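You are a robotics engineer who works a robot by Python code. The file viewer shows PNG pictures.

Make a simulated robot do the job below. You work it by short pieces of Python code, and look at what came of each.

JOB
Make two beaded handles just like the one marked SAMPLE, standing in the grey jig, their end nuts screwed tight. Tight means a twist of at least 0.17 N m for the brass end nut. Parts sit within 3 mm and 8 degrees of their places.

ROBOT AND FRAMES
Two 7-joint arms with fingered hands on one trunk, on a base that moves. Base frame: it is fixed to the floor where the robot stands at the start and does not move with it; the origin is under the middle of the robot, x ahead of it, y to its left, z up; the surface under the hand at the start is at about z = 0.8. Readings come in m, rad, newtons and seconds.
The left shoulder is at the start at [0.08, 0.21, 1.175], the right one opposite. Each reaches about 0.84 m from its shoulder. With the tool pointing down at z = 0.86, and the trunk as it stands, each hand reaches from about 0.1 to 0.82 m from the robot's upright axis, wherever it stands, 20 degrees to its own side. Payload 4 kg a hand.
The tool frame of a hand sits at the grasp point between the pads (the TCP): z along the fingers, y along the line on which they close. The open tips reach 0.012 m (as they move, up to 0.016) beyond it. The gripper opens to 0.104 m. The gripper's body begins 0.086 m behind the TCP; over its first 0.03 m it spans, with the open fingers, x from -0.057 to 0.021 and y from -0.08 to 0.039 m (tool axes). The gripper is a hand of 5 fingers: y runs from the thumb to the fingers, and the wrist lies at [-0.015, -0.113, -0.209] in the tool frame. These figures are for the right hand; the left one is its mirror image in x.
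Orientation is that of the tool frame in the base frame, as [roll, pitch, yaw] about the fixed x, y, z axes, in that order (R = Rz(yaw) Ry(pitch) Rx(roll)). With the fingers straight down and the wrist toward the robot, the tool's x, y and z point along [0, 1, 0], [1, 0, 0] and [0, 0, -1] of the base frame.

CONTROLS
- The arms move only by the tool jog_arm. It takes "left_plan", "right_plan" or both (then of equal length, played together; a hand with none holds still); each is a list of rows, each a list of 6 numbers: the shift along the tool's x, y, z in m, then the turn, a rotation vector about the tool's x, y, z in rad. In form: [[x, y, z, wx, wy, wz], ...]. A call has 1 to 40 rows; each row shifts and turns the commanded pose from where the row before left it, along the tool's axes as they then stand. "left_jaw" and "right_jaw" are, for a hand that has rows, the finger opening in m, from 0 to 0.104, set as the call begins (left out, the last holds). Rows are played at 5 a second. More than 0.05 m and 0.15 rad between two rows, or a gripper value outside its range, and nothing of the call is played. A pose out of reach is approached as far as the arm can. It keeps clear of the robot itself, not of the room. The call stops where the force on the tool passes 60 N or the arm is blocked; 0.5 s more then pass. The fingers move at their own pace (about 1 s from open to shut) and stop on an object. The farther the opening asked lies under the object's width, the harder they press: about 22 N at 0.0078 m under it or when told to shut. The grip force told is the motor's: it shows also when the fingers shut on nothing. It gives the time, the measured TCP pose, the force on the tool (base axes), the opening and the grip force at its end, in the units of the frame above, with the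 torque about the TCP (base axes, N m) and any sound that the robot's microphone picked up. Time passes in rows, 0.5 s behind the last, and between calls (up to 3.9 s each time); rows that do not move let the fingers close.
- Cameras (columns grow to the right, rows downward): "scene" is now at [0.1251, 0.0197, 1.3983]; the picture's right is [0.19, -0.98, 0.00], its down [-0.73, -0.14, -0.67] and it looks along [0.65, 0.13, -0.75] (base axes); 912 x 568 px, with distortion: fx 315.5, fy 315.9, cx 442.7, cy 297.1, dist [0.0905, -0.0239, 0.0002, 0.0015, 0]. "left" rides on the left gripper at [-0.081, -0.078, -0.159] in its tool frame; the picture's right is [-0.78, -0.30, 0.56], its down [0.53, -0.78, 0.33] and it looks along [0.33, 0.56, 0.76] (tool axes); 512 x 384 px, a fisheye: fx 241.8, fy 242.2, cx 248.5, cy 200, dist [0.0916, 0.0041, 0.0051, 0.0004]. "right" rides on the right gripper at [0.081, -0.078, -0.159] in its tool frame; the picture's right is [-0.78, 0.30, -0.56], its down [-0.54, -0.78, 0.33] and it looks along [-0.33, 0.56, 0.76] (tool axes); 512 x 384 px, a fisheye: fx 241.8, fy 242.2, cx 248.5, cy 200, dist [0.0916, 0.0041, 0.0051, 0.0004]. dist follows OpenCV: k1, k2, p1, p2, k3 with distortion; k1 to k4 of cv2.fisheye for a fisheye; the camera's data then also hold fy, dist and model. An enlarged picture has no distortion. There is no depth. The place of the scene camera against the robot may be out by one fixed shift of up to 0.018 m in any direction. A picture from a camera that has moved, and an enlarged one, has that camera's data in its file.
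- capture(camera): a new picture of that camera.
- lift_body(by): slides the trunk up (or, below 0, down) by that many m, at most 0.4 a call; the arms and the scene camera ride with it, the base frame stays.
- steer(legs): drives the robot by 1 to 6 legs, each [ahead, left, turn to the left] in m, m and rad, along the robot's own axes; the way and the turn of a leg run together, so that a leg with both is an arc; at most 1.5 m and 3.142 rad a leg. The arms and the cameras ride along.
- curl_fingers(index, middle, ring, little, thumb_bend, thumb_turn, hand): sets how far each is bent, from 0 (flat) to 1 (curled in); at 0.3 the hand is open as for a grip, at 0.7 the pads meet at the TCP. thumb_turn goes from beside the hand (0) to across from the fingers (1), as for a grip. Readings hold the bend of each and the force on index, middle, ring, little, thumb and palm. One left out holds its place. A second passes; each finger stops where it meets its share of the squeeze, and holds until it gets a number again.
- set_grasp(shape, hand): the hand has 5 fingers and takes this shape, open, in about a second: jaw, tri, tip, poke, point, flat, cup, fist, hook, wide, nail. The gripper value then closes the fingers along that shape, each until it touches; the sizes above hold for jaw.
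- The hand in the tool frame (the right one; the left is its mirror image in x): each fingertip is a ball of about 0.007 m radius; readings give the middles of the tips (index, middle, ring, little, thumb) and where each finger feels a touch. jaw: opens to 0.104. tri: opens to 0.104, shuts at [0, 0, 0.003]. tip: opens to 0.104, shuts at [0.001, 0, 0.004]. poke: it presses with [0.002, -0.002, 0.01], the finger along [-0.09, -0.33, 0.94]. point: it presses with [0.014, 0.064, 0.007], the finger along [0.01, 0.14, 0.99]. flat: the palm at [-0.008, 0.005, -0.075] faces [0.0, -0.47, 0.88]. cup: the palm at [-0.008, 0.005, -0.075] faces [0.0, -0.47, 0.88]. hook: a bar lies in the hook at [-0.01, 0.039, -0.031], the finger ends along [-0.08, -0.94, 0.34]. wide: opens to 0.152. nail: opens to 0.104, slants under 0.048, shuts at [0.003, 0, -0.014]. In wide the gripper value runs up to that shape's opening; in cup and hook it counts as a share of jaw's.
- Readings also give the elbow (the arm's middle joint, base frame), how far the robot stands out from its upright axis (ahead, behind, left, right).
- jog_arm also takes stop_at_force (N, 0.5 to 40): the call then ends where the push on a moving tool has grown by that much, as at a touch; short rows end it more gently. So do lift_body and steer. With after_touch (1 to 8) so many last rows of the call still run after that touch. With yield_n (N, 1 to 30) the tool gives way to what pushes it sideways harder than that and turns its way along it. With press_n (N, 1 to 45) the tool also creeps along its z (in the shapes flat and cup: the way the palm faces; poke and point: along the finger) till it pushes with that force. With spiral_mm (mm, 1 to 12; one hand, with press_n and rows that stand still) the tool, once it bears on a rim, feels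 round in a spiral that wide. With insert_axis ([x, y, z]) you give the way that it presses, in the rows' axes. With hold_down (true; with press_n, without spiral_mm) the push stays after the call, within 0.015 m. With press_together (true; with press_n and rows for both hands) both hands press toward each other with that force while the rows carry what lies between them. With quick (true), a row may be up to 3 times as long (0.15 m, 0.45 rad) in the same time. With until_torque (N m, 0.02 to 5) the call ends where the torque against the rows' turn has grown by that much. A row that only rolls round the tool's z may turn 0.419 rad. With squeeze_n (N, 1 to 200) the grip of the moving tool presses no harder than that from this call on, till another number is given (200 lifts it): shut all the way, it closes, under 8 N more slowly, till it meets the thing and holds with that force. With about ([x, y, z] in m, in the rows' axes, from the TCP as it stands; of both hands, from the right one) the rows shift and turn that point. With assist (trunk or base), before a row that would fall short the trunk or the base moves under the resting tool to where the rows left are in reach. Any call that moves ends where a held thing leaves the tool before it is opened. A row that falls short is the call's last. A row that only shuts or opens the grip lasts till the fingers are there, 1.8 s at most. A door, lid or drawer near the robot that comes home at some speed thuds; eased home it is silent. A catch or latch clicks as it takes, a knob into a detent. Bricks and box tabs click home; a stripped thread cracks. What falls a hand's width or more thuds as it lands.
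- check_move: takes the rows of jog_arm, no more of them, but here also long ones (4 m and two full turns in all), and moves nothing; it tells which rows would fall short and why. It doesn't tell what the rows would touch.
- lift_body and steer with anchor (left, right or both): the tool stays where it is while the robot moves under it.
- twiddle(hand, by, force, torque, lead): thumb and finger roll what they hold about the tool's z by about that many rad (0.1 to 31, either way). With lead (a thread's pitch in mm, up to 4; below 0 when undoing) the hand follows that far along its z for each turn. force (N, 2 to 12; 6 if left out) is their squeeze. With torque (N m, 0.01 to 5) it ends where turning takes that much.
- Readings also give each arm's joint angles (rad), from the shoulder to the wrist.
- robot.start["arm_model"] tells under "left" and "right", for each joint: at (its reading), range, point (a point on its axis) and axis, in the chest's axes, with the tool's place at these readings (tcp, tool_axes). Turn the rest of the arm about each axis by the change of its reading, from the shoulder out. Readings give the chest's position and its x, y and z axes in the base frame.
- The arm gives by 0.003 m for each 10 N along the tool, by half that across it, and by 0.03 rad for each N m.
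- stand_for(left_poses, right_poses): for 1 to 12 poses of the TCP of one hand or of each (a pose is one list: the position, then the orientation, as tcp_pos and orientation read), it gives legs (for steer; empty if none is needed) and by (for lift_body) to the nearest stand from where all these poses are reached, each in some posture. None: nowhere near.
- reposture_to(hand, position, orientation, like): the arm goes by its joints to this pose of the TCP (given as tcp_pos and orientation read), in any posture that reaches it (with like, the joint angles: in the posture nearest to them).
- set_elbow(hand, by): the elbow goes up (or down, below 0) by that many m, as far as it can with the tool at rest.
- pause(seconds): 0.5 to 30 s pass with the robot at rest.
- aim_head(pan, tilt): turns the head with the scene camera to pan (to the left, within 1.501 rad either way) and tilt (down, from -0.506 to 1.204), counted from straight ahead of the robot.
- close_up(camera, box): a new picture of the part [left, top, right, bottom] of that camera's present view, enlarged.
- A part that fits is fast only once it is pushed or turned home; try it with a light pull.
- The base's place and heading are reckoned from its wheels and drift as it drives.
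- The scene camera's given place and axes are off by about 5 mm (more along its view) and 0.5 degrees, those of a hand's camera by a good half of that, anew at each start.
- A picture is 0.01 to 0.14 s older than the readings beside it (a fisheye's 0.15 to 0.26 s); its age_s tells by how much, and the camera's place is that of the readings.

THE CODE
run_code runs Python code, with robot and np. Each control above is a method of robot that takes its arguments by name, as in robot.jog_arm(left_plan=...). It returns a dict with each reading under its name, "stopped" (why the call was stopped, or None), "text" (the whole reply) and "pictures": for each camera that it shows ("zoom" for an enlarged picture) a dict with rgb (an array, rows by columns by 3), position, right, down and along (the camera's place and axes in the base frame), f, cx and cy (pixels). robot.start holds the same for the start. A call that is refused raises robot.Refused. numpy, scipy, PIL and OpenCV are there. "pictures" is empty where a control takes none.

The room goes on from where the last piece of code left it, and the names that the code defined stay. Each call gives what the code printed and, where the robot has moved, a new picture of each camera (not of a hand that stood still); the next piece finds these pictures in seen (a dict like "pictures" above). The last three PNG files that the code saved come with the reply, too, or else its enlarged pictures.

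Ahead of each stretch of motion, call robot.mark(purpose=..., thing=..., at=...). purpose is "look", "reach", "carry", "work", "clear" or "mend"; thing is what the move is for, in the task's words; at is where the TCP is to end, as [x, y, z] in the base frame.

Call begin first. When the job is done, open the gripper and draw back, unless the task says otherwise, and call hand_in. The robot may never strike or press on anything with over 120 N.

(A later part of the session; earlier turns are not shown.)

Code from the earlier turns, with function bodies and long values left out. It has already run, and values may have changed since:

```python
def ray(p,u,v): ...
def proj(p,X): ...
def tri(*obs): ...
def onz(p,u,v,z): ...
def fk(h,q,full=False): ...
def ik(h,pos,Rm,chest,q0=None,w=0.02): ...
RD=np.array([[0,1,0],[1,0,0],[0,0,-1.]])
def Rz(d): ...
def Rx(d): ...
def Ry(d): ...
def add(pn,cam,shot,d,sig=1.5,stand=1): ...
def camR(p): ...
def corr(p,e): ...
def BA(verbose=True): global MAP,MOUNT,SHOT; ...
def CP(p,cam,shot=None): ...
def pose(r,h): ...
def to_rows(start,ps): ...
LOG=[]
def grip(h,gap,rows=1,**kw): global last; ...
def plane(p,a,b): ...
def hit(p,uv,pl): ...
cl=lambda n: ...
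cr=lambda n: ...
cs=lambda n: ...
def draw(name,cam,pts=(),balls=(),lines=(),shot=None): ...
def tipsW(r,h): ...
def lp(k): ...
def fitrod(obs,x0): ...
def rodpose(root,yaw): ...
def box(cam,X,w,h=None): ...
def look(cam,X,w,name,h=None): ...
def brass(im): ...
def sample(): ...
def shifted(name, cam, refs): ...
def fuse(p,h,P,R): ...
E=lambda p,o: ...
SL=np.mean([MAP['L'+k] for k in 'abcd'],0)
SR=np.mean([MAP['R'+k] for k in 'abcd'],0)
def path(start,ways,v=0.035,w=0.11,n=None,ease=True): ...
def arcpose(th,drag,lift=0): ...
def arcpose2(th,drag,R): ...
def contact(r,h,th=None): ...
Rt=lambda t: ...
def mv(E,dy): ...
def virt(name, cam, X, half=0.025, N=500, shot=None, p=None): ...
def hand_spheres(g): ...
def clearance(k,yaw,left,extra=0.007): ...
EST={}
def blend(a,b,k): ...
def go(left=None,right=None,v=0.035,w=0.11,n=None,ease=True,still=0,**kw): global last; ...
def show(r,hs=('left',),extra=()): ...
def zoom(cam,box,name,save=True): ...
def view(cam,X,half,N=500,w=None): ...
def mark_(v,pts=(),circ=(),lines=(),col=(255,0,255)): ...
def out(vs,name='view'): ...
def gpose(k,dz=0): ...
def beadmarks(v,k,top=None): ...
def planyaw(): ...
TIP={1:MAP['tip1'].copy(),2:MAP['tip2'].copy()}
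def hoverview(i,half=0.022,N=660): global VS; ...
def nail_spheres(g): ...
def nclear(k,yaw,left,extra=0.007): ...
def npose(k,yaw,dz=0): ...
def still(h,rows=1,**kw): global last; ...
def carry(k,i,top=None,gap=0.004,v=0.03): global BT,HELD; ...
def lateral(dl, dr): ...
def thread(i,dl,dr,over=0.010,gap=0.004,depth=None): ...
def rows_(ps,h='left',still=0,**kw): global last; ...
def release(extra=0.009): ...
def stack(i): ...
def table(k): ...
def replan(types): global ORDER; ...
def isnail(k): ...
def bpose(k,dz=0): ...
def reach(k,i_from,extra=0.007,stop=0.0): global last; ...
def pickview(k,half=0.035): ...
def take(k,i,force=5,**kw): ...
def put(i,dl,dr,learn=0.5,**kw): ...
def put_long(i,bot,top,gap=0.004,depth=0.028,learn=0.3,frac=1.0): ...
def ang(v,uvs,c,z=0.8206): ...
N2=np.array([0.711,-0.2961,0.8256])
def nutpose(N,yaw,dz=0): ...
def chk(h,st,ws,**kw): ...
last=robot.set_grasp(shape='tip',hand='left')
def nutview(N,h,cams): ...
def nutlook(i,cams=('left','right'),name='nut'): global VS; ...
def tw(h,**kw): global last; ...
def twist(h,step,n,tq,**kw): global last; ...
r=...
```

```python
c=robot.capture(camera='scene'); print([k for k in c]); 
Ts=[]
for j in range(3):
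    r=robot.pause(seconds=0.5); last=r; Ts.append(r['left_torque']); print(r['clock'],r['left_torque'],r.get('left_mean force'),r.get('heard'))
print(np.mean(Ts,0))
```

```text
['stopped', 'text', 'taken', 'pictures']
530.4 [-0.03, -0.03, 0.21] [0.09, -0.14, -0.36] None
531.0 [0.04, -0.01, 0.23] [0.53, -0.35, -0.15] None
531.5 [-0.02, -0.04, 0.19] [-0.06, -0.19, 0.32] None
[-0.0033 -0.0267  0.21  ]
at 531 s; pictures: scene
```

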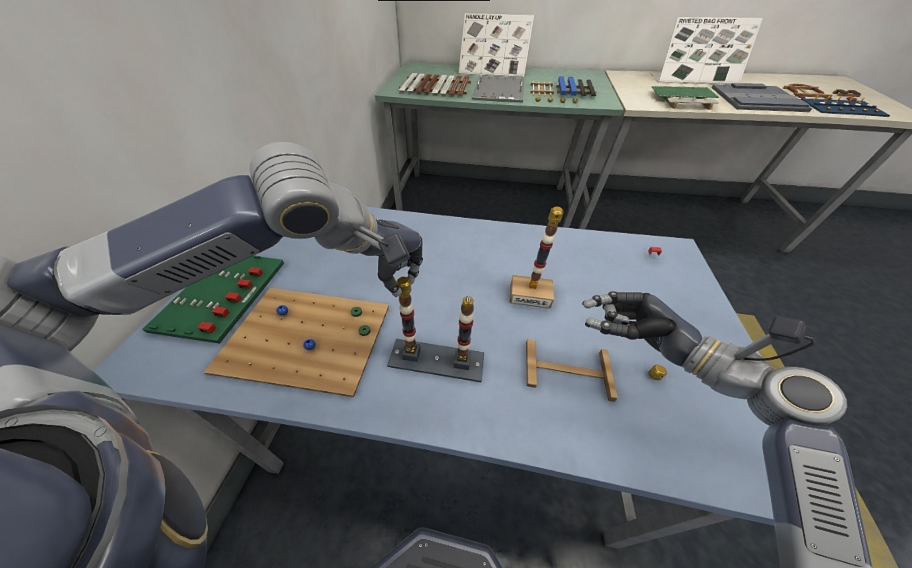

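```python
def campred(P,R,X,h='left'):
    sg=1 if h=='left' else -1
    o=P+R@np.array([-0.081*sg,-0.078,-0.159]); al=R@np.array([0.33*sg,0.56,0.76]); rt=R@np.array([-0.78,-0.30*sg,0.56*sg]); dn=R@np.array([0.53*sg,-0.78,0.33])
    d=X-o; D=np.linalg.norm(d); d=d/D; th=np.arccos(d@al/np.linalg.norm(al)); q=np.array([d@rt,d@dn]); q/=np.linalg.norm(q)
    return np.round(o,3),np.round(np.array([248.5,200])+241.8*th*(1+0.0916*th*th)*q),round(D,3),round(np.degrees(np.arctan2(d[1],d[0]))),round(np.degrees(np.arcsin(d[2])))
for P_,yw,rx in (([0.58,0.40,0.95],-60,0),([0.58,0.36,0.95],-60,0),([0.60,0.36,0.98],-45,-20),([0.60,0.34,1.0],-40,-35),([0.58,0.34,0.99],-55,-25)):
    R_=Rx(rx)@Rz(yw)@RD; print(P_,yw,rx,campred(np.array(P_),R_,TIP[2]+[0,0,0.01]))
v=view('scene',N2-[0,0,0.01],0.02,600); vv=[]
for ph in (10,20):
    u=dict(v); u['rgb']=v['rgb'].copy()
    mark_(u,pts=[N2+[0.0124*np.cos(np.radians(ph+30*j)),0.0124*np.sin(np.radians(ph+30*j)),dz] for j in range(12) for dz in (-0.0038,-0.0165)]); vv.append(u)
out(vv)
```

```text
[0.58, 0.4, 0.95] -60 0 (array([0.471, 0.427, 1.109]), array([207.,  -1.]), np.float64(0.388), -62, -12)
[0.58, 0.36, 0.95] -60 0 (array([0.471, 0.387, 1.109]), array([200.,  14.]), np.float64(0.354), -59, -13)
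[0.6, 0.36, 0.98] -45 -20 (array([0.488, 0.412, 1.13 ]), array([307.,  54.]), np.float64(0.373), -63, -16)
[0.6, 0.34, 1.0] -40 -35 (array([0.488, 0.421, 1.137]), array([330., 109.]), np.float64(0.383), -64, -17)
[0.58, 0.34, 0.99] -55 -25 (array([0.469, 0.423, 1.127]), array([271.,  91.]), np.float64(0.39), -61, -15)
at 531 s; pictures: view.png
```

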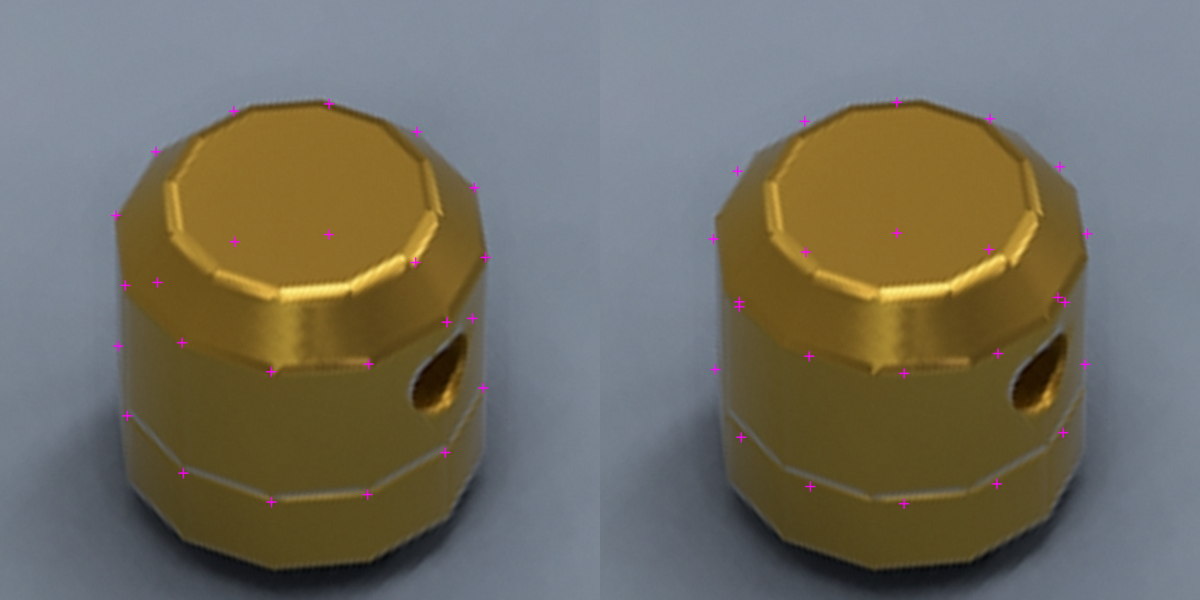

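```python
LP=(np.array([0.59,0.36,1.0]),Rx(-25)@Rz(-45)@RD)
robot.mark(purpose='clear',thing='finished left handle',at=list(map(float,LP[0])))
P,R=EST['left']
wl=[(P+[0,0,0.028],R),(np.array([0.635,0.245,1.06]),Rx(-6)@Rz(-32)@RD),LP]
chk('left',EST['left'],wl)
r=grip('left',0.036,rows=1)
r=go(left=wl,v=0.03,ease='cos')
out([view('right',SL+[0,0,0.1],0.125,600),view('scene',(SL+SR)/2+[0,0,0.1],0.125,600),view('left',TIP[2]-[0,0,0.01],0.03,600)])
wr=[(np.array([0.69,-0.19,0.97]),Rx(50)@Rz(8)@RD),(np.array([0.705,-0.28,0.91]),Rx(10)@Rz(22)@RD),nutpose(N2,25,0.04),nutpose(N2,25,0.02),nutpose(N2,25)]
Rh=Rz(25)@RD
wc=[nutpose(N2,25,0.02),nutpose(N2,25,0.06),(np.array([0.68,-0.16,1.0]),Rh),(np.array([0.655,0.02,1.06]),Rh),(np.array([0.649,0.082,1.052]),Rh),(np.array([0.6486,0.0921,1.04]),Rh)]
chk('right',EST['right'],wr+wc+[(np.array([0.6486,0.0921,1.024]),Rz(-20)@RD)]);
```

```text
6 every row is in reach
left fingertips at the last pose, as now bent (base frame): [[0.603, 0.347, 1.001], [0.595, 0.391, 1.05], [0.605, 0.406, 1.05], [0.613, 0.416, 1.052], [0.579, 0.369, 0.992]]
t 533.0 stopped None
  left pos [0.644, 0.2035, 1.0242] F [0.0, -0.1, -0.1] T [0.01, 0.0, 0.0] gap 0.035 gf 0.1 ff [0.0, 0.0, 0.1, 0.1, 0.0, 0.0]
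    left_mean force [0.04, -0.15, -0.28]
    left_fingertips [[-0.0005, 0.0248, 0.0041], [0.0093, -0.0042, -0.0483], [0.0245, -0.0062, -0.058], [0.0368, -0.0075, -0.0633], [0.0, -0.0262, 0.0027]]
t 536.0 stopped None
  left pos [0.591, 0.36, 1.0007] F [0.2, 0.9, 0.3] T [-0.01, -0.05, -0.01] gap 0.035 gf 0.0 ff [0.1, 0.1, 0.0, 0.0, 0.0, 0.0]
   err left [1.  0.  0.7] [ 0.09 -0.11 -0.07] 
Traceback (most recent call last):
  File "code154", line 12, in <module>
    chk('right',EST['right'],wr+wc+[(np.array([0.6486,0.0921,1.024]),Rz(-20)@RD)]);
    ~~~^^^^^^^^^^^^^^^^^^^^^^^^^^^^^^^^^^^^^^^^^^^^^^^^^^^^^^^^^^^^^^^^^^^^^^^^^^^
  File "code143", line 10, in chk
    ps=path(st,ws,v=0.049,w=0.14,ease=False); c=robot.check_move(**{h+'_plan':to_rows(st,ps)}); print(len(ps),c['text'][:500]); return c
                                                ~~~~~~~~~~~~~~~~^^^^^^^^^^^^^^^^^^^^^^^^^^^^^^
Refused: the rows must be a list of 1 to 40 entries
at 536 s; pictures: scene, left, view.png
```

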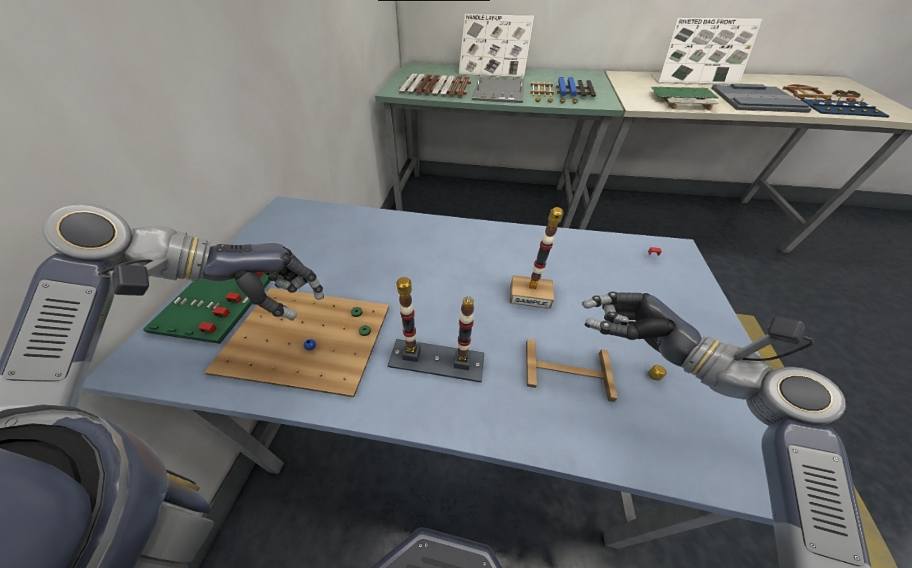

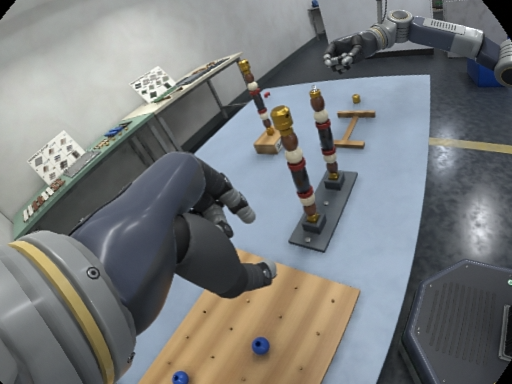

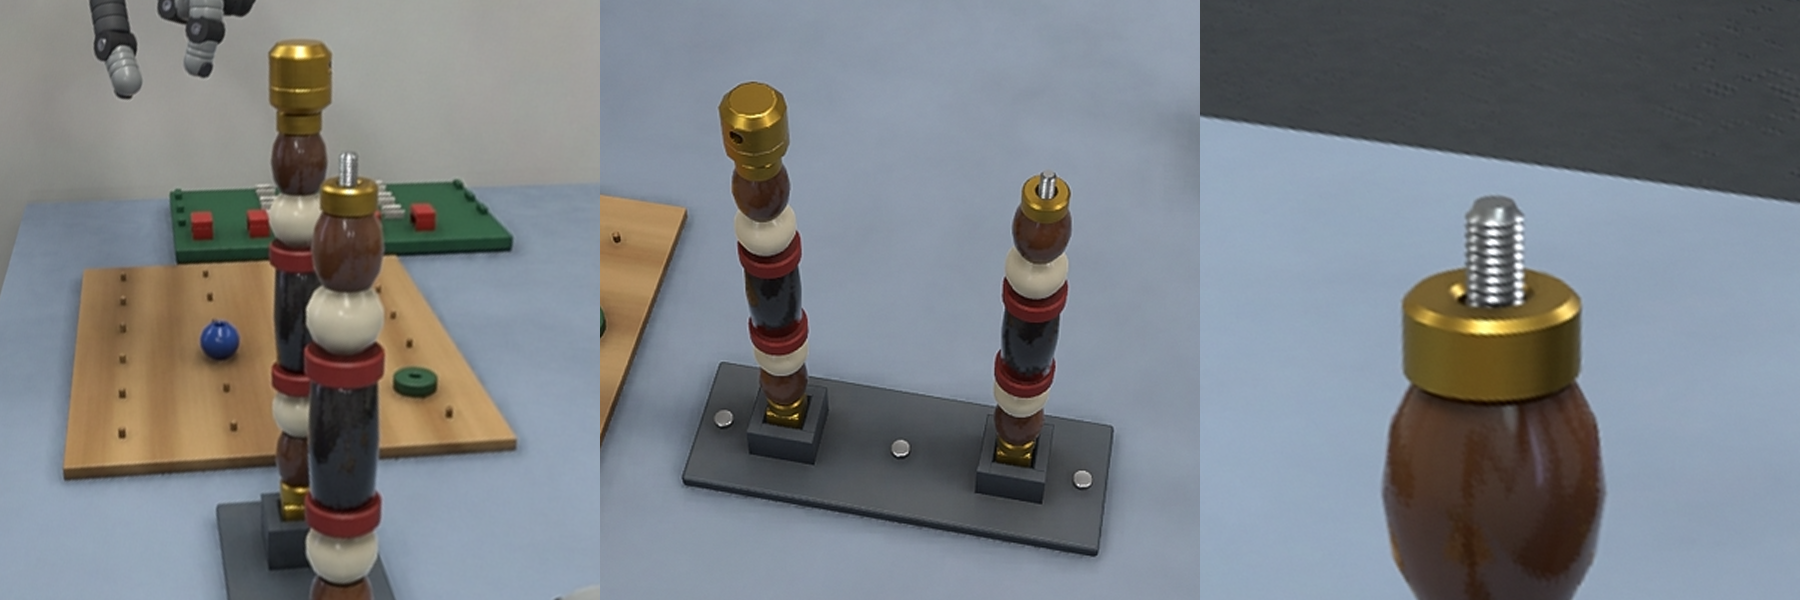

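```python
c=robot.check_move(right_plan=to_rows(EST['right'],wr+wc+[(np.array([0.6486,0.0921,1.024]),Rz(-20)@RD)])); print(c['text'][:600])
if 'every row is in reach' in c['text']:
    RPARK=None
    robot.mark(purpose='reach',thing='brass end nut (far one)',at=list(map(float,nutpose(N2,25)[0])))
    r=go(right=wr[:-2]+[nutpose(N2,25,0.035)],v=0.03,w=0.12,ease='cos',right_jaw=0.035,still=1)
    vs=nutview(N2,'right',('right','scene','left'))
```

```text
every row is in reach
right fingertips at the last pose, as now bent (base frame): [[0.666, 0.086, 1.019], [0.641, 0.086, 1.07], [0.633, 0.072, 1.079], [0.628, 0.062, 1.085], [0.629, 0.099, 1.02]]
t 540.4 stopped None
  right pos [0.7116, -0.2969, 0.8516] F [-0.5, -0.2, -0.6] T [0.0, -0.05, 0.01] gap 0.0336 gf 0.1 ff [0.1, 0.1, 0.1, 0.0, 0.1, 0.0]
   err right [ 0.3 -0.9 -0.3] [-0.09  0.06 -0.12]
at 540 s; pictures: scene, right, view.png
```

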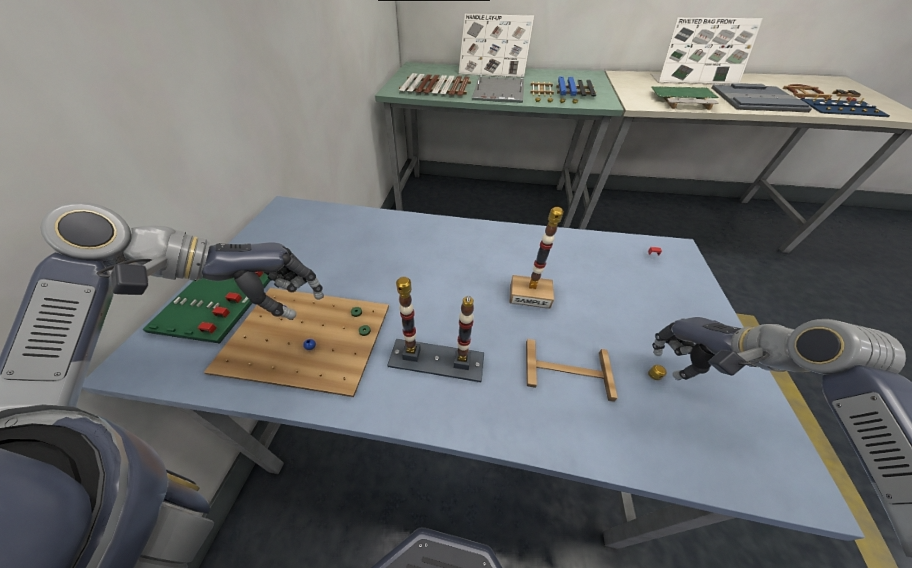

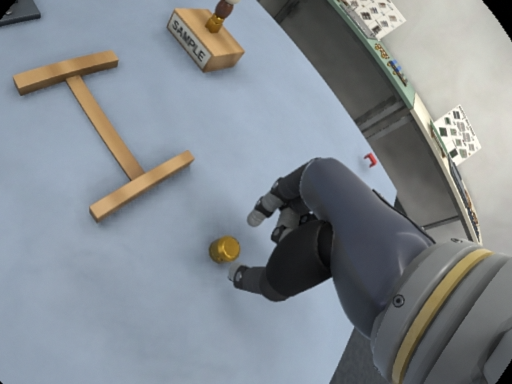

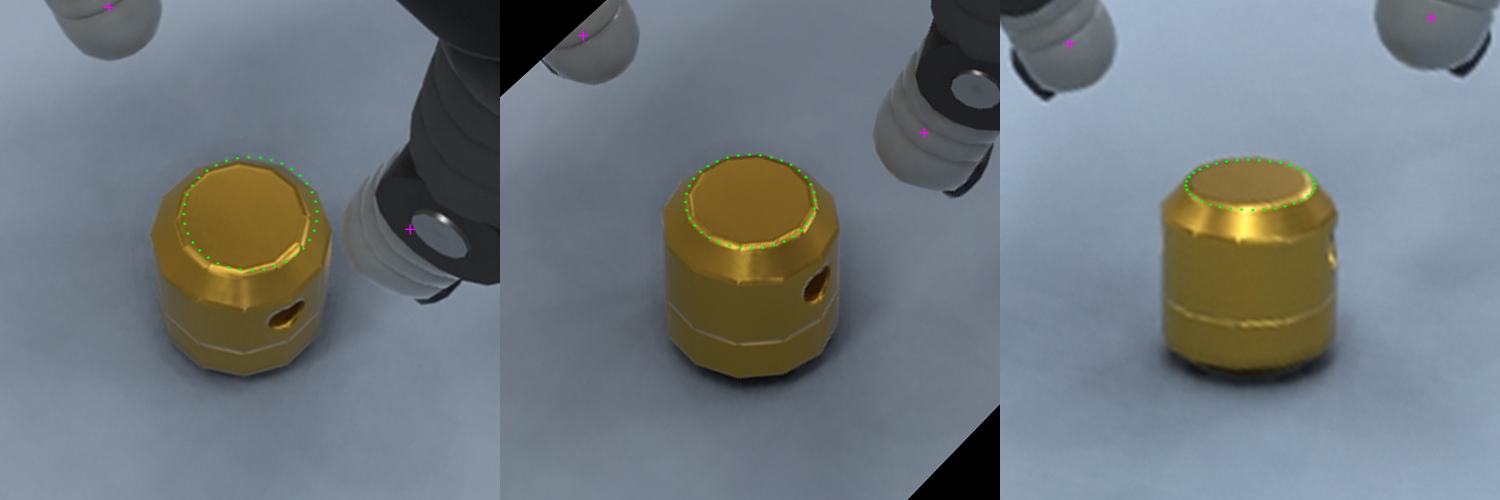

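```python
e,Re=nutpose(N2,25); e=e+[0.0,0.0003,0]
r=go(right=[(e,Re)],v=0.014,ease='cos',still=1)
vs=nutview(N2,'right',('right','scene','left'))
r=grip('right',0.0,rows=2,squeeze_n=9); o=contact(r,'right')
v2=[view(c,N2-[0,0,0.01],0.035) for c in ('right','scene','left')]; out(v2,'gripped')
```

```text
t 541.9 stopped None
  right pos [0.7113, -0.2948, 0.8168] F [-0.4, 0.2, -0.6] T [0.03, 0.02, -0.04] gap 0.0336 gf 0.0 ff [0.0, 0.0, 0.0, 0.1, 0.0, 0.1]
   err right [ 0.   0.9 -0.1] [-0.19  0.01 -0.12] 
t 543.6 stopped None
  right pos [0.7113, -0.295, 0.8167] F [-0.4, -0.5, -0.7] T [-0.01, -0.01, 0.0] gap 0.0169 gf 8.6 ff [9.2, 0.0, 0.1, 0.0, 9.2, 0.0]
    right_mean force [0.07, -0.01, 0.08]
    right_fingertips [[0.0014, 0.0147, 0.0057], [-0.0097, -0.0033, -0.0548], [-0.0242, -0.0062, -0.0623], [-0.0359, -0.0069, -0.068], [-0.0005, -0.0194, 0.0032]]
    right_touch [[0.0015, 0.0114, 0.0046], None, None, None, [0.0004, -0.0137, 0.0026]]
offsets [[ 0.1 -3.3 -1.1]
 [ 0.9  5.7 -0.6]]
at 544 s; pictures: scene, right, view.png, gripped.png
```

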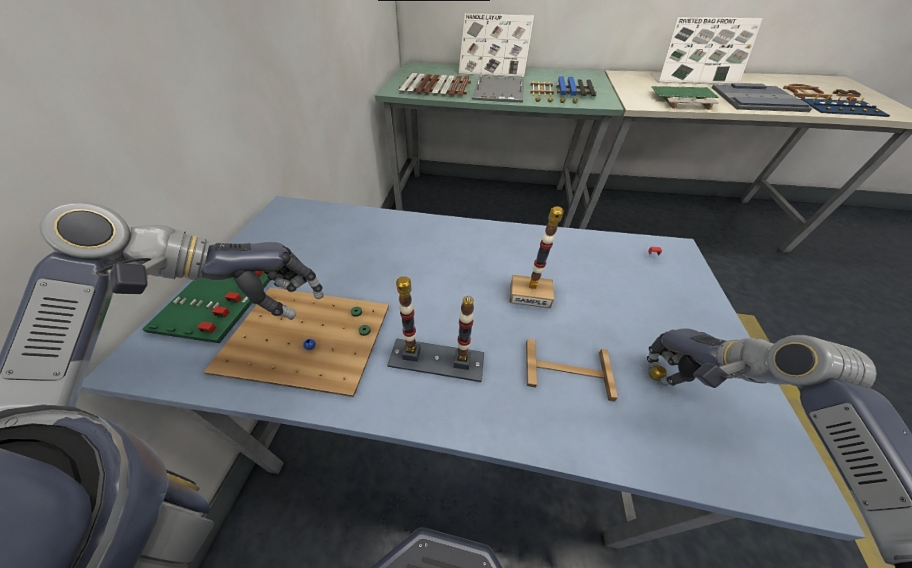

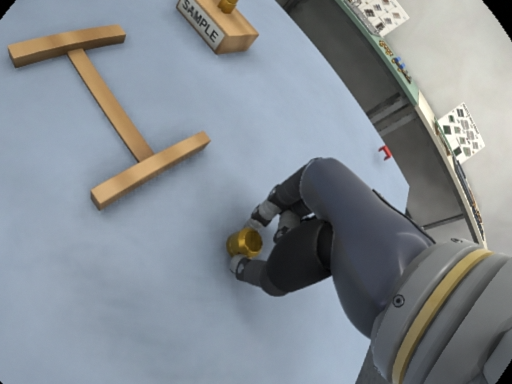

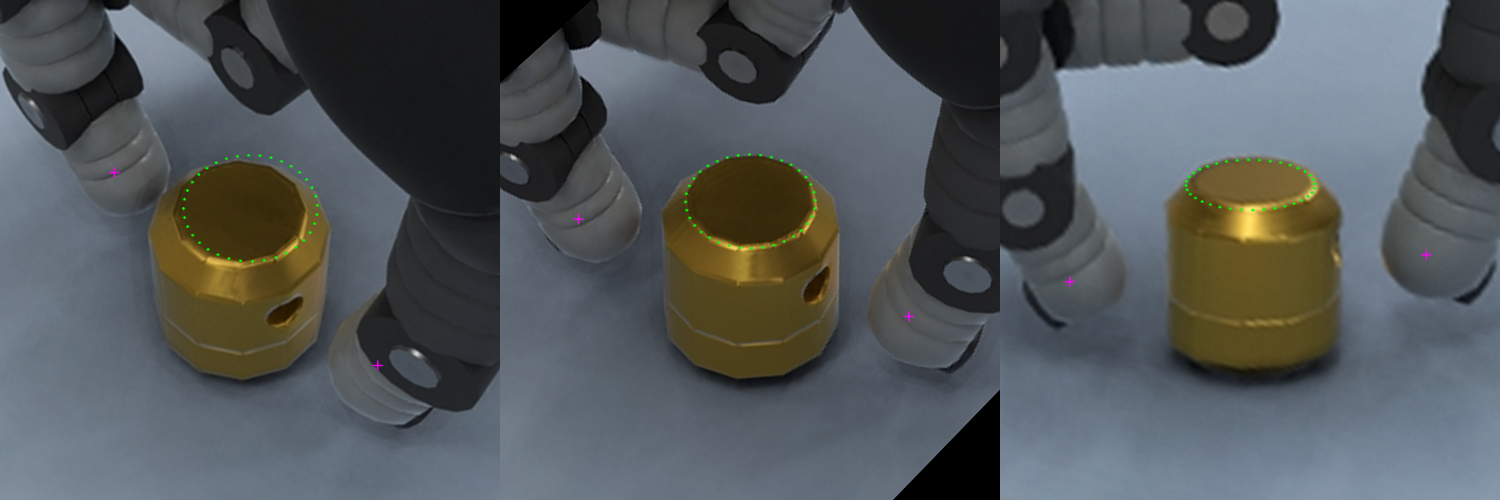

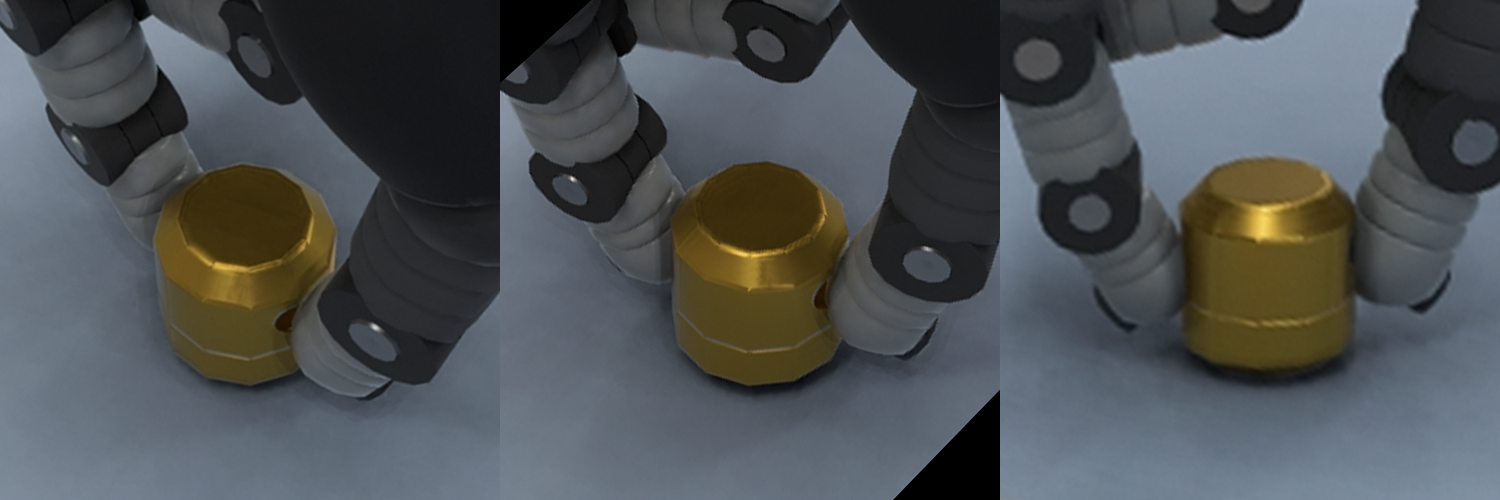

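```python
Rh=Rz(25)@RD; b=np.array([0.0008,-0.0016,0]); end=np.r_[TIP[2][:2]+[-0.0005,0],1.0395]-Rh@b; print(end)
robot.mark(purpose='carry',thing='brass end nut onto the right rod',at=list(map(float,end-[0,0,0.012])))
r=go(right=wc[:4]+[(end+[0.001,-0.012,0.014],Rh),(end,Rh)],v=0.03,ease='cos',still=2); contact(r,'right')
X=TIP[2]+[0,0,0.012]; VS=[view(c,X,0.026,660) for c in ('right','left')]; vs=view('scene',X,0.026,660)
for v in VS+[vs]: mark_(v,lines=[(TIP[2]-[0,0,0.012],TIP[2]-[0,0,0.04])],pts=[TIP[2]])
out(VS+[vs])
```

```text
[0.6499 0.092  1.0395]
t 549.6 stopped None
  right pos [0.6487, 0.0924, 1.0383] F [0.0, 0.4, -0.6] T [0.0, 0.0, 0.03] gap 0.0169 gf 9.1 ff [9.2, 0.1, 0.0, 0.0, 9.1, 0.0]
    right_mean force [-0.19, -0.12, -0.47]
    right_touch [[0.0008, 0.0111, 0.0043], None, None, None, [0.0011, -0.0129, 0.003]]
   err right [-1.2  0.4 -1.2] [-0.19  0.01 -0.24] 
offsets [[-0.6 -3.6 -1.4]
 [ 0.1  6.4  0.2]]
at 550 s; pictures: scene, right, view.png
```

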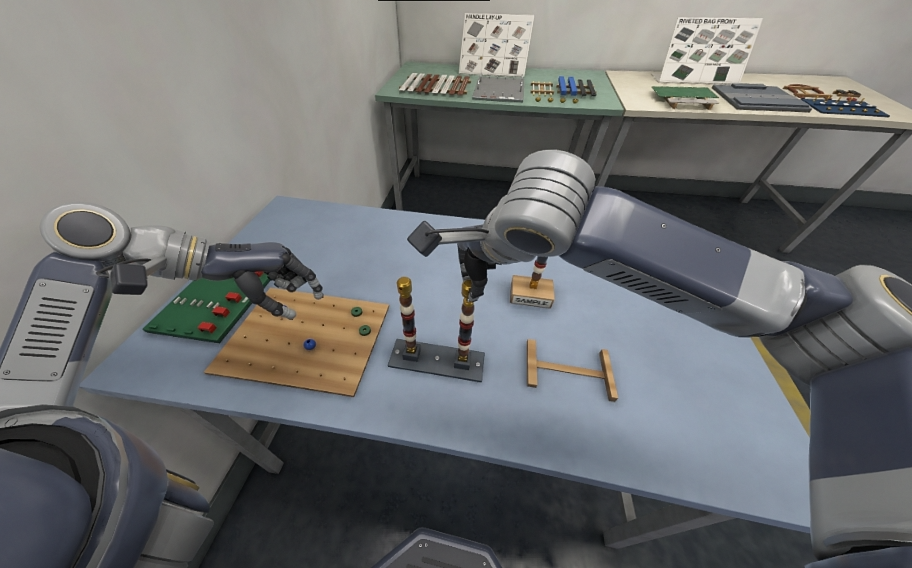

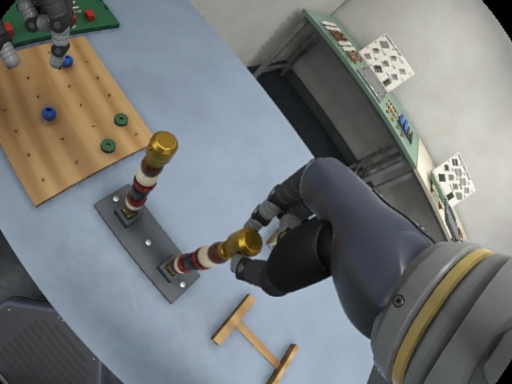

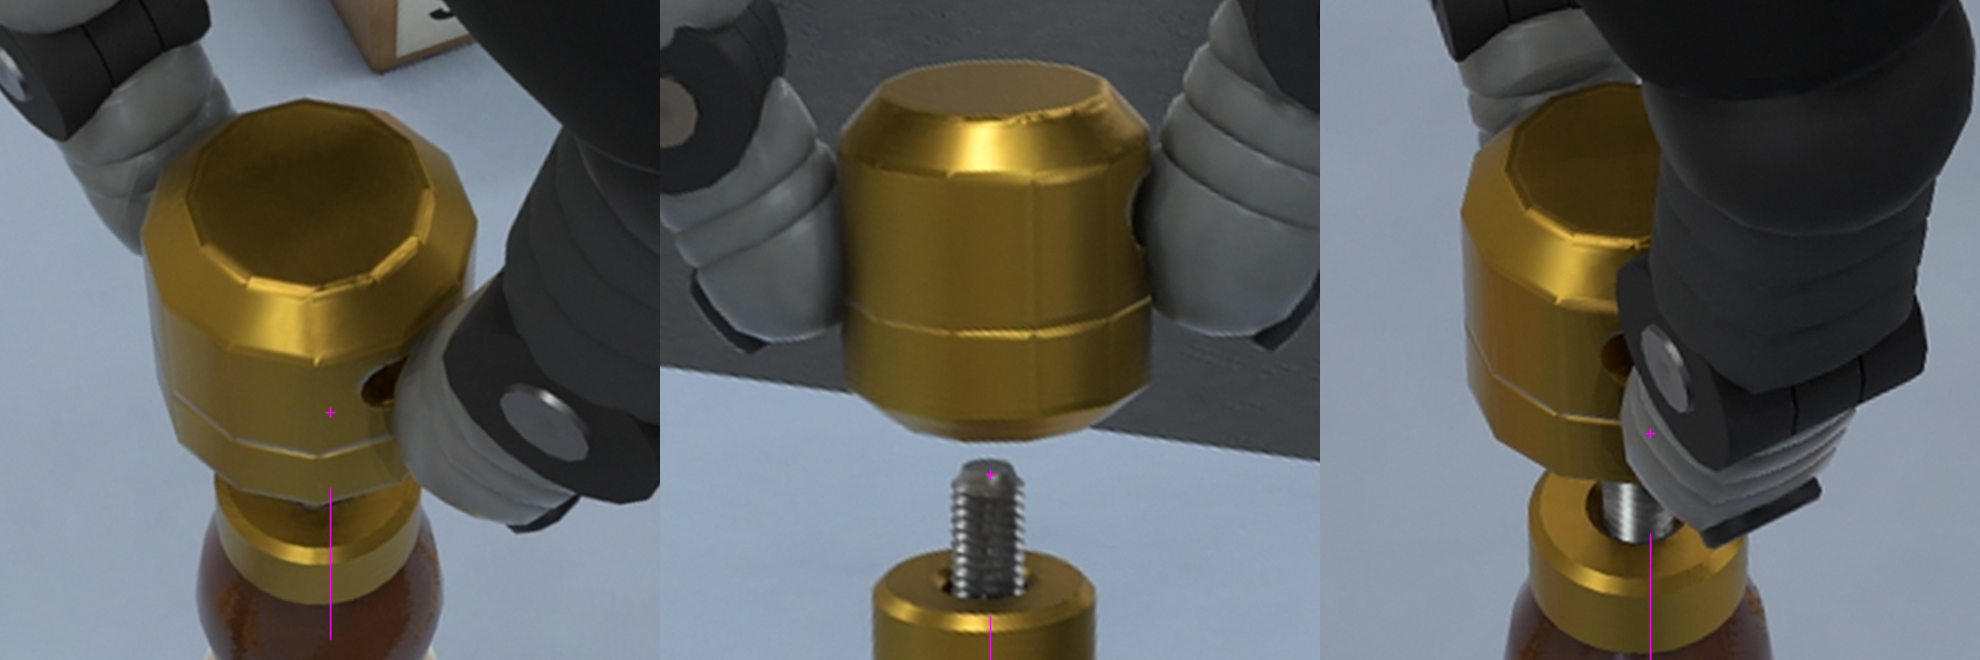

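```python
o=np.array([-0.00127,0.00095,0]); P,R=EST['right']
ps=[(P-o-[0,0,z],R) for z in (0.0015,0.003,0.0045,0.006,0.007,0.008,0.0087,0.0094,0.010,0.0106,0.0112,0.0118,0.0124)]
r=rows_(ps,h='right',stop_at_force=2.0); contact(r,'right'); nutlook(2,('right','left'))
```

```text
t 552.8 stopped stopped in row 13 (right hand): the force on the tool changed by as much as was asked; the commanded pose now lies on the row's line, as far along as the tool got
  right pos [0.6513, 0.0917, 1.0299] F [0.1, 0.6, 0.3] T [0.02, -0.01, 0.02] gap 0.0169 gf 8.9 ff [9.3, 0.1, 0.0, 0.1, 9.3, 0.0]
    right_touch [[0.0011, 0.011, 0.0047], None, None, None, [0.0022, -0.013, 0.0036]]
   err [0.5 0.5 3.2] ODD
offsets [[-0.3 -3.7 -1. ]
 [ 1.2  6.3  0.8]]
at 553 s; pictures: scene, right, nut.png
```

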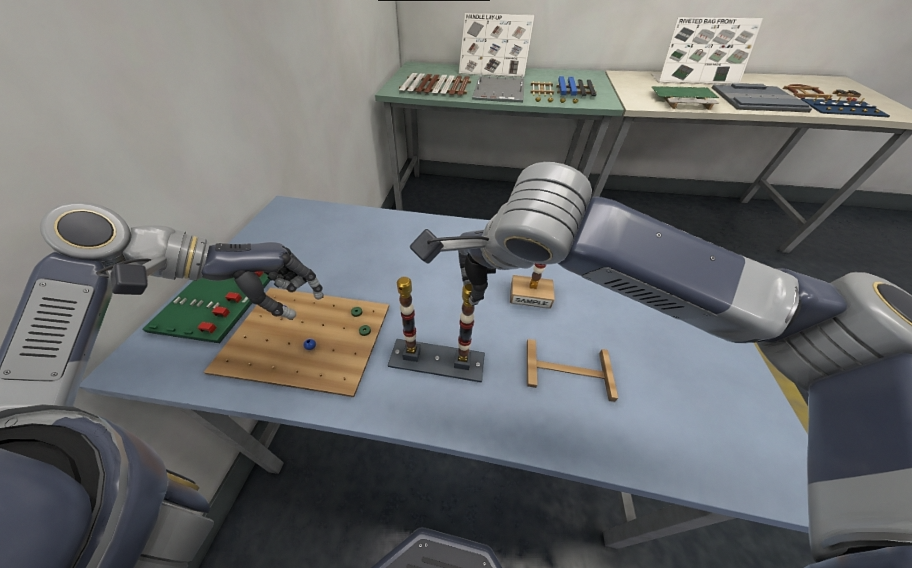

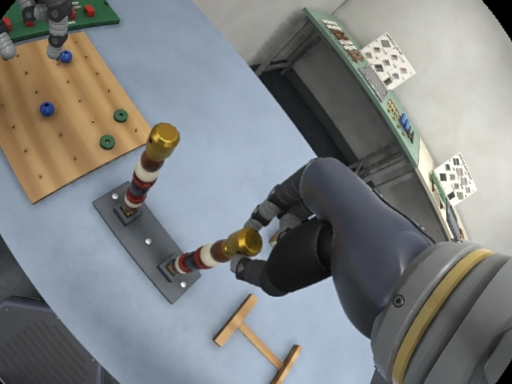

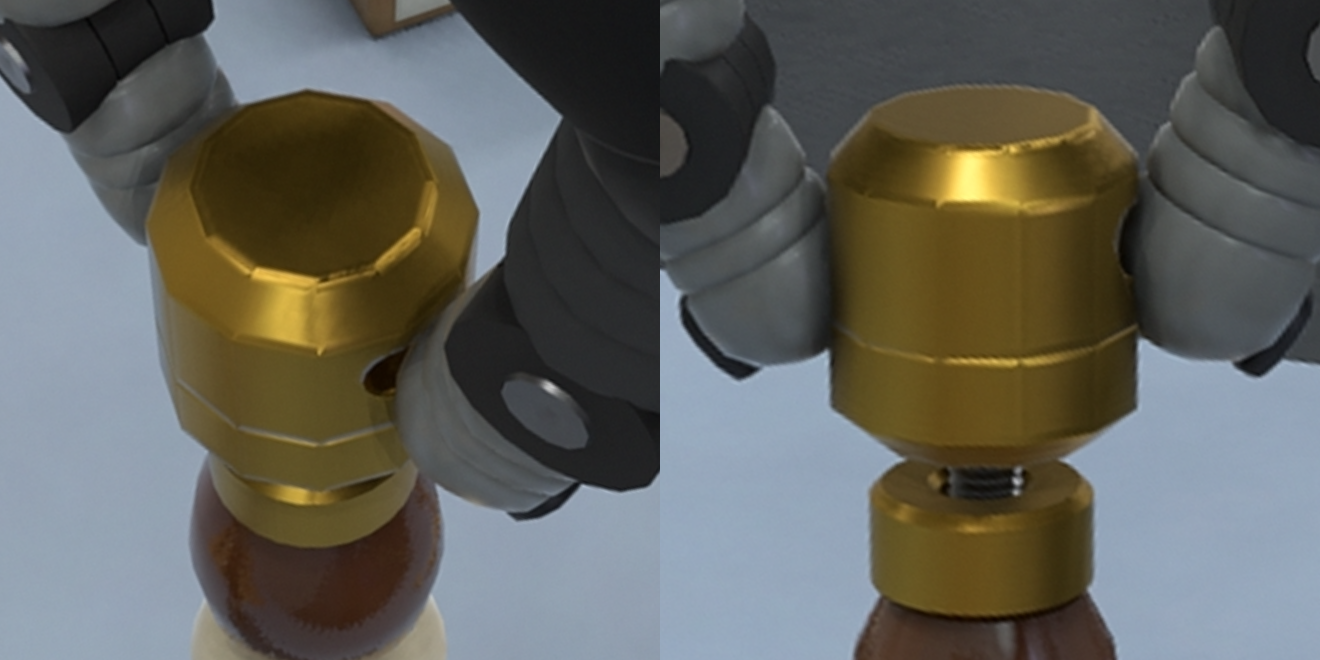

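```python
robot.mark(purpose='work',thing='screw the brass end nut down on the right rod',at=list(map(float,EST['right'][0]-[0,0,0.004])))
r=tw('right',by=19,force=7,torque=0.1,lead=1.1); nutlook(2,('right','left'))
```

```text
clock: 602.4
right_tcp_pos: [0.6504, 0.0909, 1.0252]
right_orientation: [-3.14, 0.003, 2.003]
right_force: [0.3, 0.3, 0.3]
right_torque: [-0.02, 0.0, -0.01]
right_finger_gap: 0.0259
right_finger_force: 0.0
right_shape: tip
right_bend: [0.6, 0.95, 0.97, 0.98, 0.61, 1.0]
right_finger forces: [0.1, 0.0, 0.1, 0.1, 0.1, 0.0]
right_fingertips: [[0.0077, 0.0198, 0.0049], [-0.0083, -0.0033, -0.0506], [-0.025, -0.0064, -0.0583], [-0.0365, -0.007, -0.0644], [-0.0065, -0.022, 0.0022]]
right_joint angles: [0.269, 1.501, -1.285, 1.763, 1.004, -1.515, 0.981]
right_elbow: [0.5443, -0.2583, 1.1473]
fingers rolled: 19.007
strokes: 25
at 602 s; pictures: scene, right, nut.png
```

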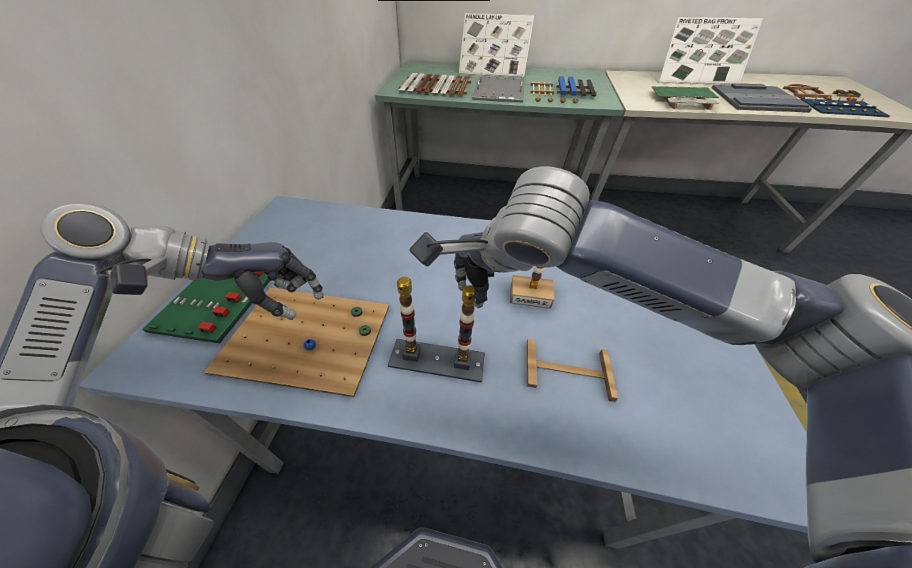

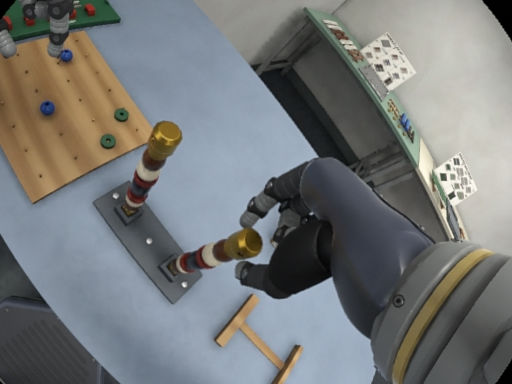

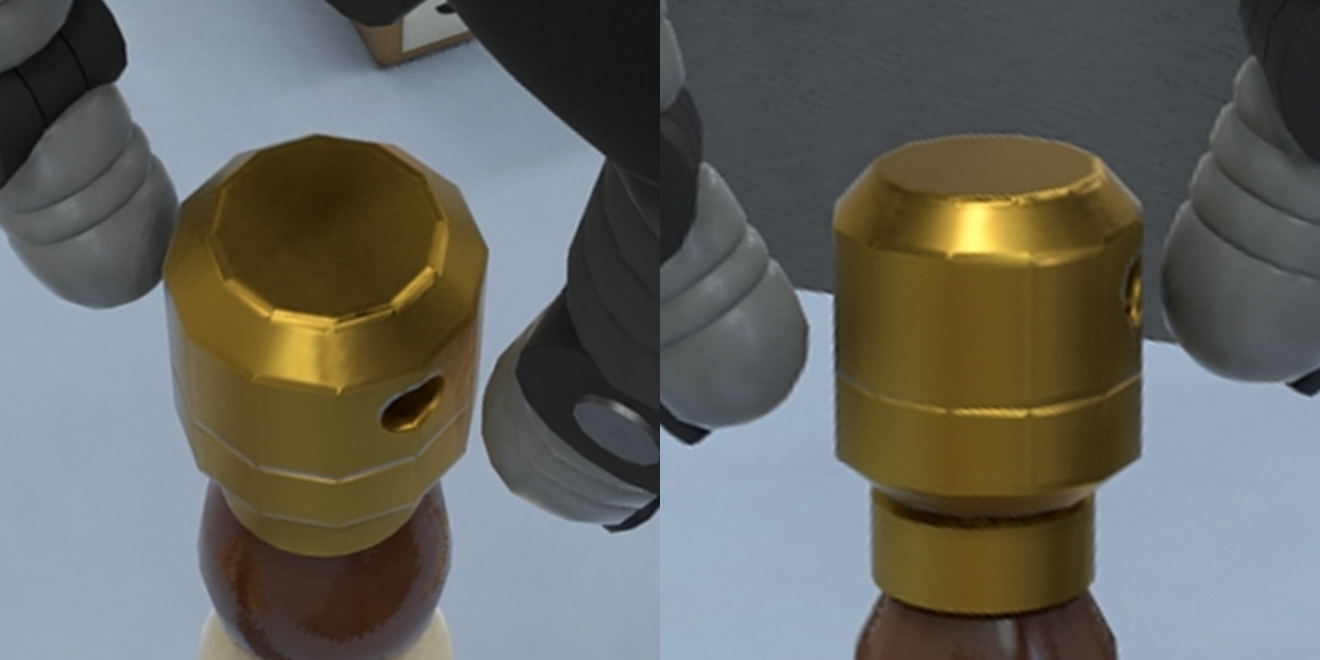

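```python
r=grip('right',0.0,rows=2,squeeze_n=200); contact(r,'right')
if r['right_finger forces'][0]>10:
    r=twist('right',0.04,19,0.21,about=[0.0006,-0.0012,0])
nutlook(2,('right','left'))
```

```text
t 603.7 stopped None
  right pos [0.6504, 0.0909, 1.0248] F [-1.0, 0.5, -0.4] T [-0.01, -0.01, -0.01] gap 0.0196 gf 21.9 ff [19.4, 0.0, 0.0, 0.0, 18.8, 0.0]
    right_mean force [-0.06, -0.25, 0.2]
    right_fingertips [[0.0016, 0.0169, 0.0044], [-0.008, -0.0035, -0.0544], [-0.0241, -0.0071, -0.0611], [-0.0363, -0.0074, -0.0669], [0.0004, -0.0157, 0.0029]]
    right_touch [[0.0012, 0.0126, 0.0041], None, None, None, [0.0013, -0.0106, 0.0034]]
offsets [[-0.4 -4.3 -0.3]
 [ 0.9  5.1  0.5]]
clock: 608.1
right_tcp_pos: [0.6486, 0.0896, 1.0242]
right_orientation: [3.139, 0.003, 1.255]
right_force: [-0.3, -0.2, -0.3]
right_torque: [0.0, 0.05, 0.05]
right_finger_gap: 0.0186
right_finger_force: 22.4
right_shape: tip
right_bend: [0.62, 1.0, 1.0, 1.0, 0.64, 1.0]
right_finger forces: [19.2, 0.0, 0.0, 0.0, 19.5, 0.1]
right_fingertips: [[0.0016, 0.0169, 0.0044], [-0.0076, -0.003, -0.0589], [-0.0249, -0.0036, -0.0661], [-0.0371, -0.0046, -0.0711], [0.0018, -0.0164, 0.0033]]
right_touch: [[0.0006, 0.0131, 0.0037], -, -, -, [0.0035, -0.0113, 0.0028]]
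right_joint angles: [0.03, 1.726, -1.503, 1.606, 1.098, -1.822, 1.799]
right_elbow: [0.5588, -0.1888, 1.2184]
right joints allow a turn about the tool's z of: [1.222, -3.316]
at 608 s; pictures: scene, right, nut.png
```

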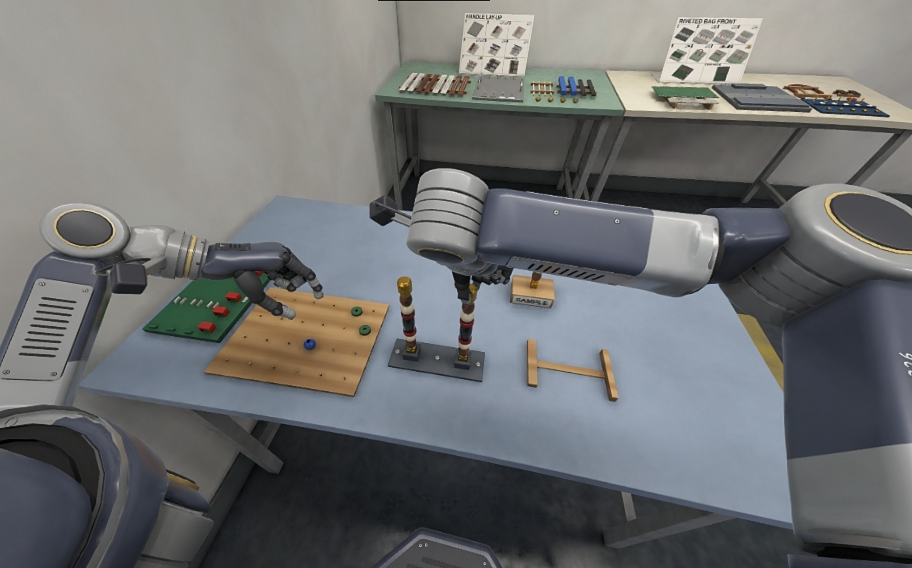

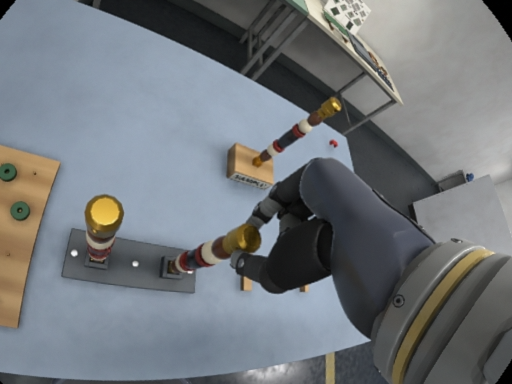

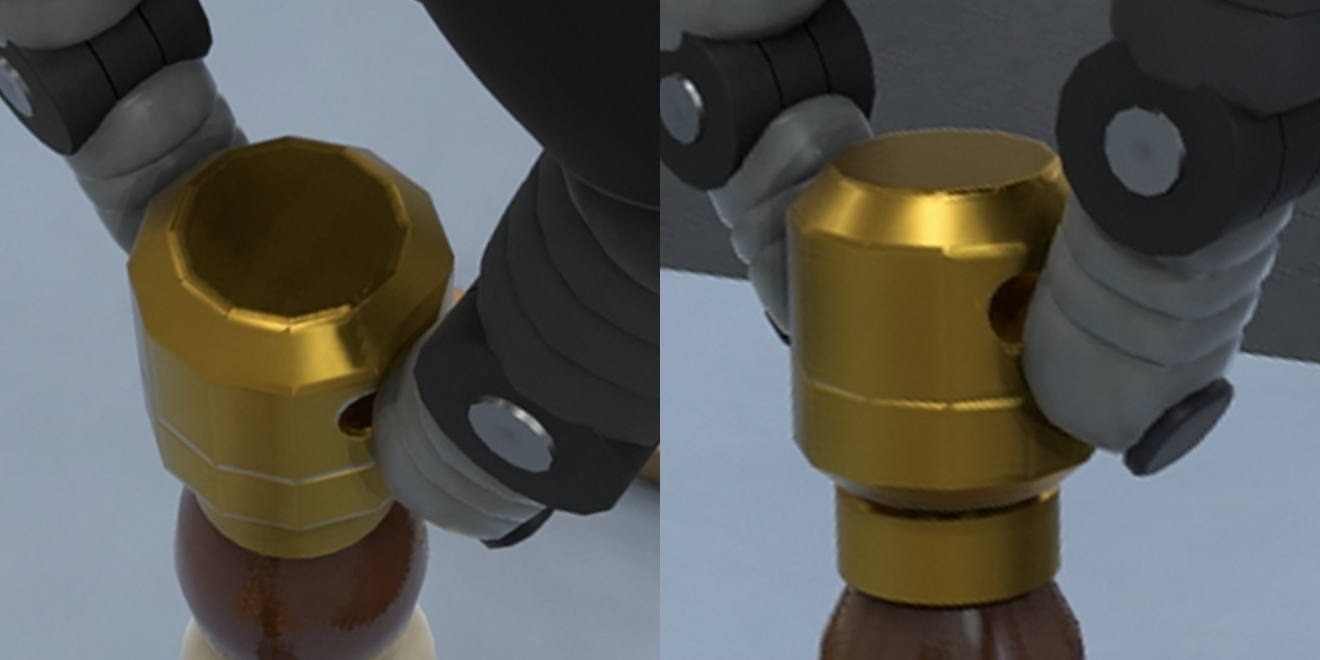

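```python
c=robot.check_move(right_plan=[[0,0,0,0,0,0.1]]*9); print(c['text'][:600])
vsn=view('scene',TIP[2]-[0,0,0.03],0.03,660); 
vl=view('left',TIP[2]-[0,0,0.03],0.03,660)
for v in (vsn,vl): mark_(v,lines=[(TIP[2],TIP[2]-[0,0,0.08])])
vb=view('left',SR+[0,0,0.005],0.025,660)
out([vsn,vl,vb]); print(vl['right'],vsn['right'])
```

```text
every row is in reach
right fingertips at the last pose, as now bent (base frame): [[0.656, 0.075, 1.021], [0.641, 0.09, 1.084], [0.625, 0.085, 1.091], [0.613, 0.082, 1.096], [0.646, 0.106, 1.022]]
[-0.89  -0.456  0.   ] [ 0.0662 -0.9978  0.    ]
at 608 s; pictures: scene, view.png
```

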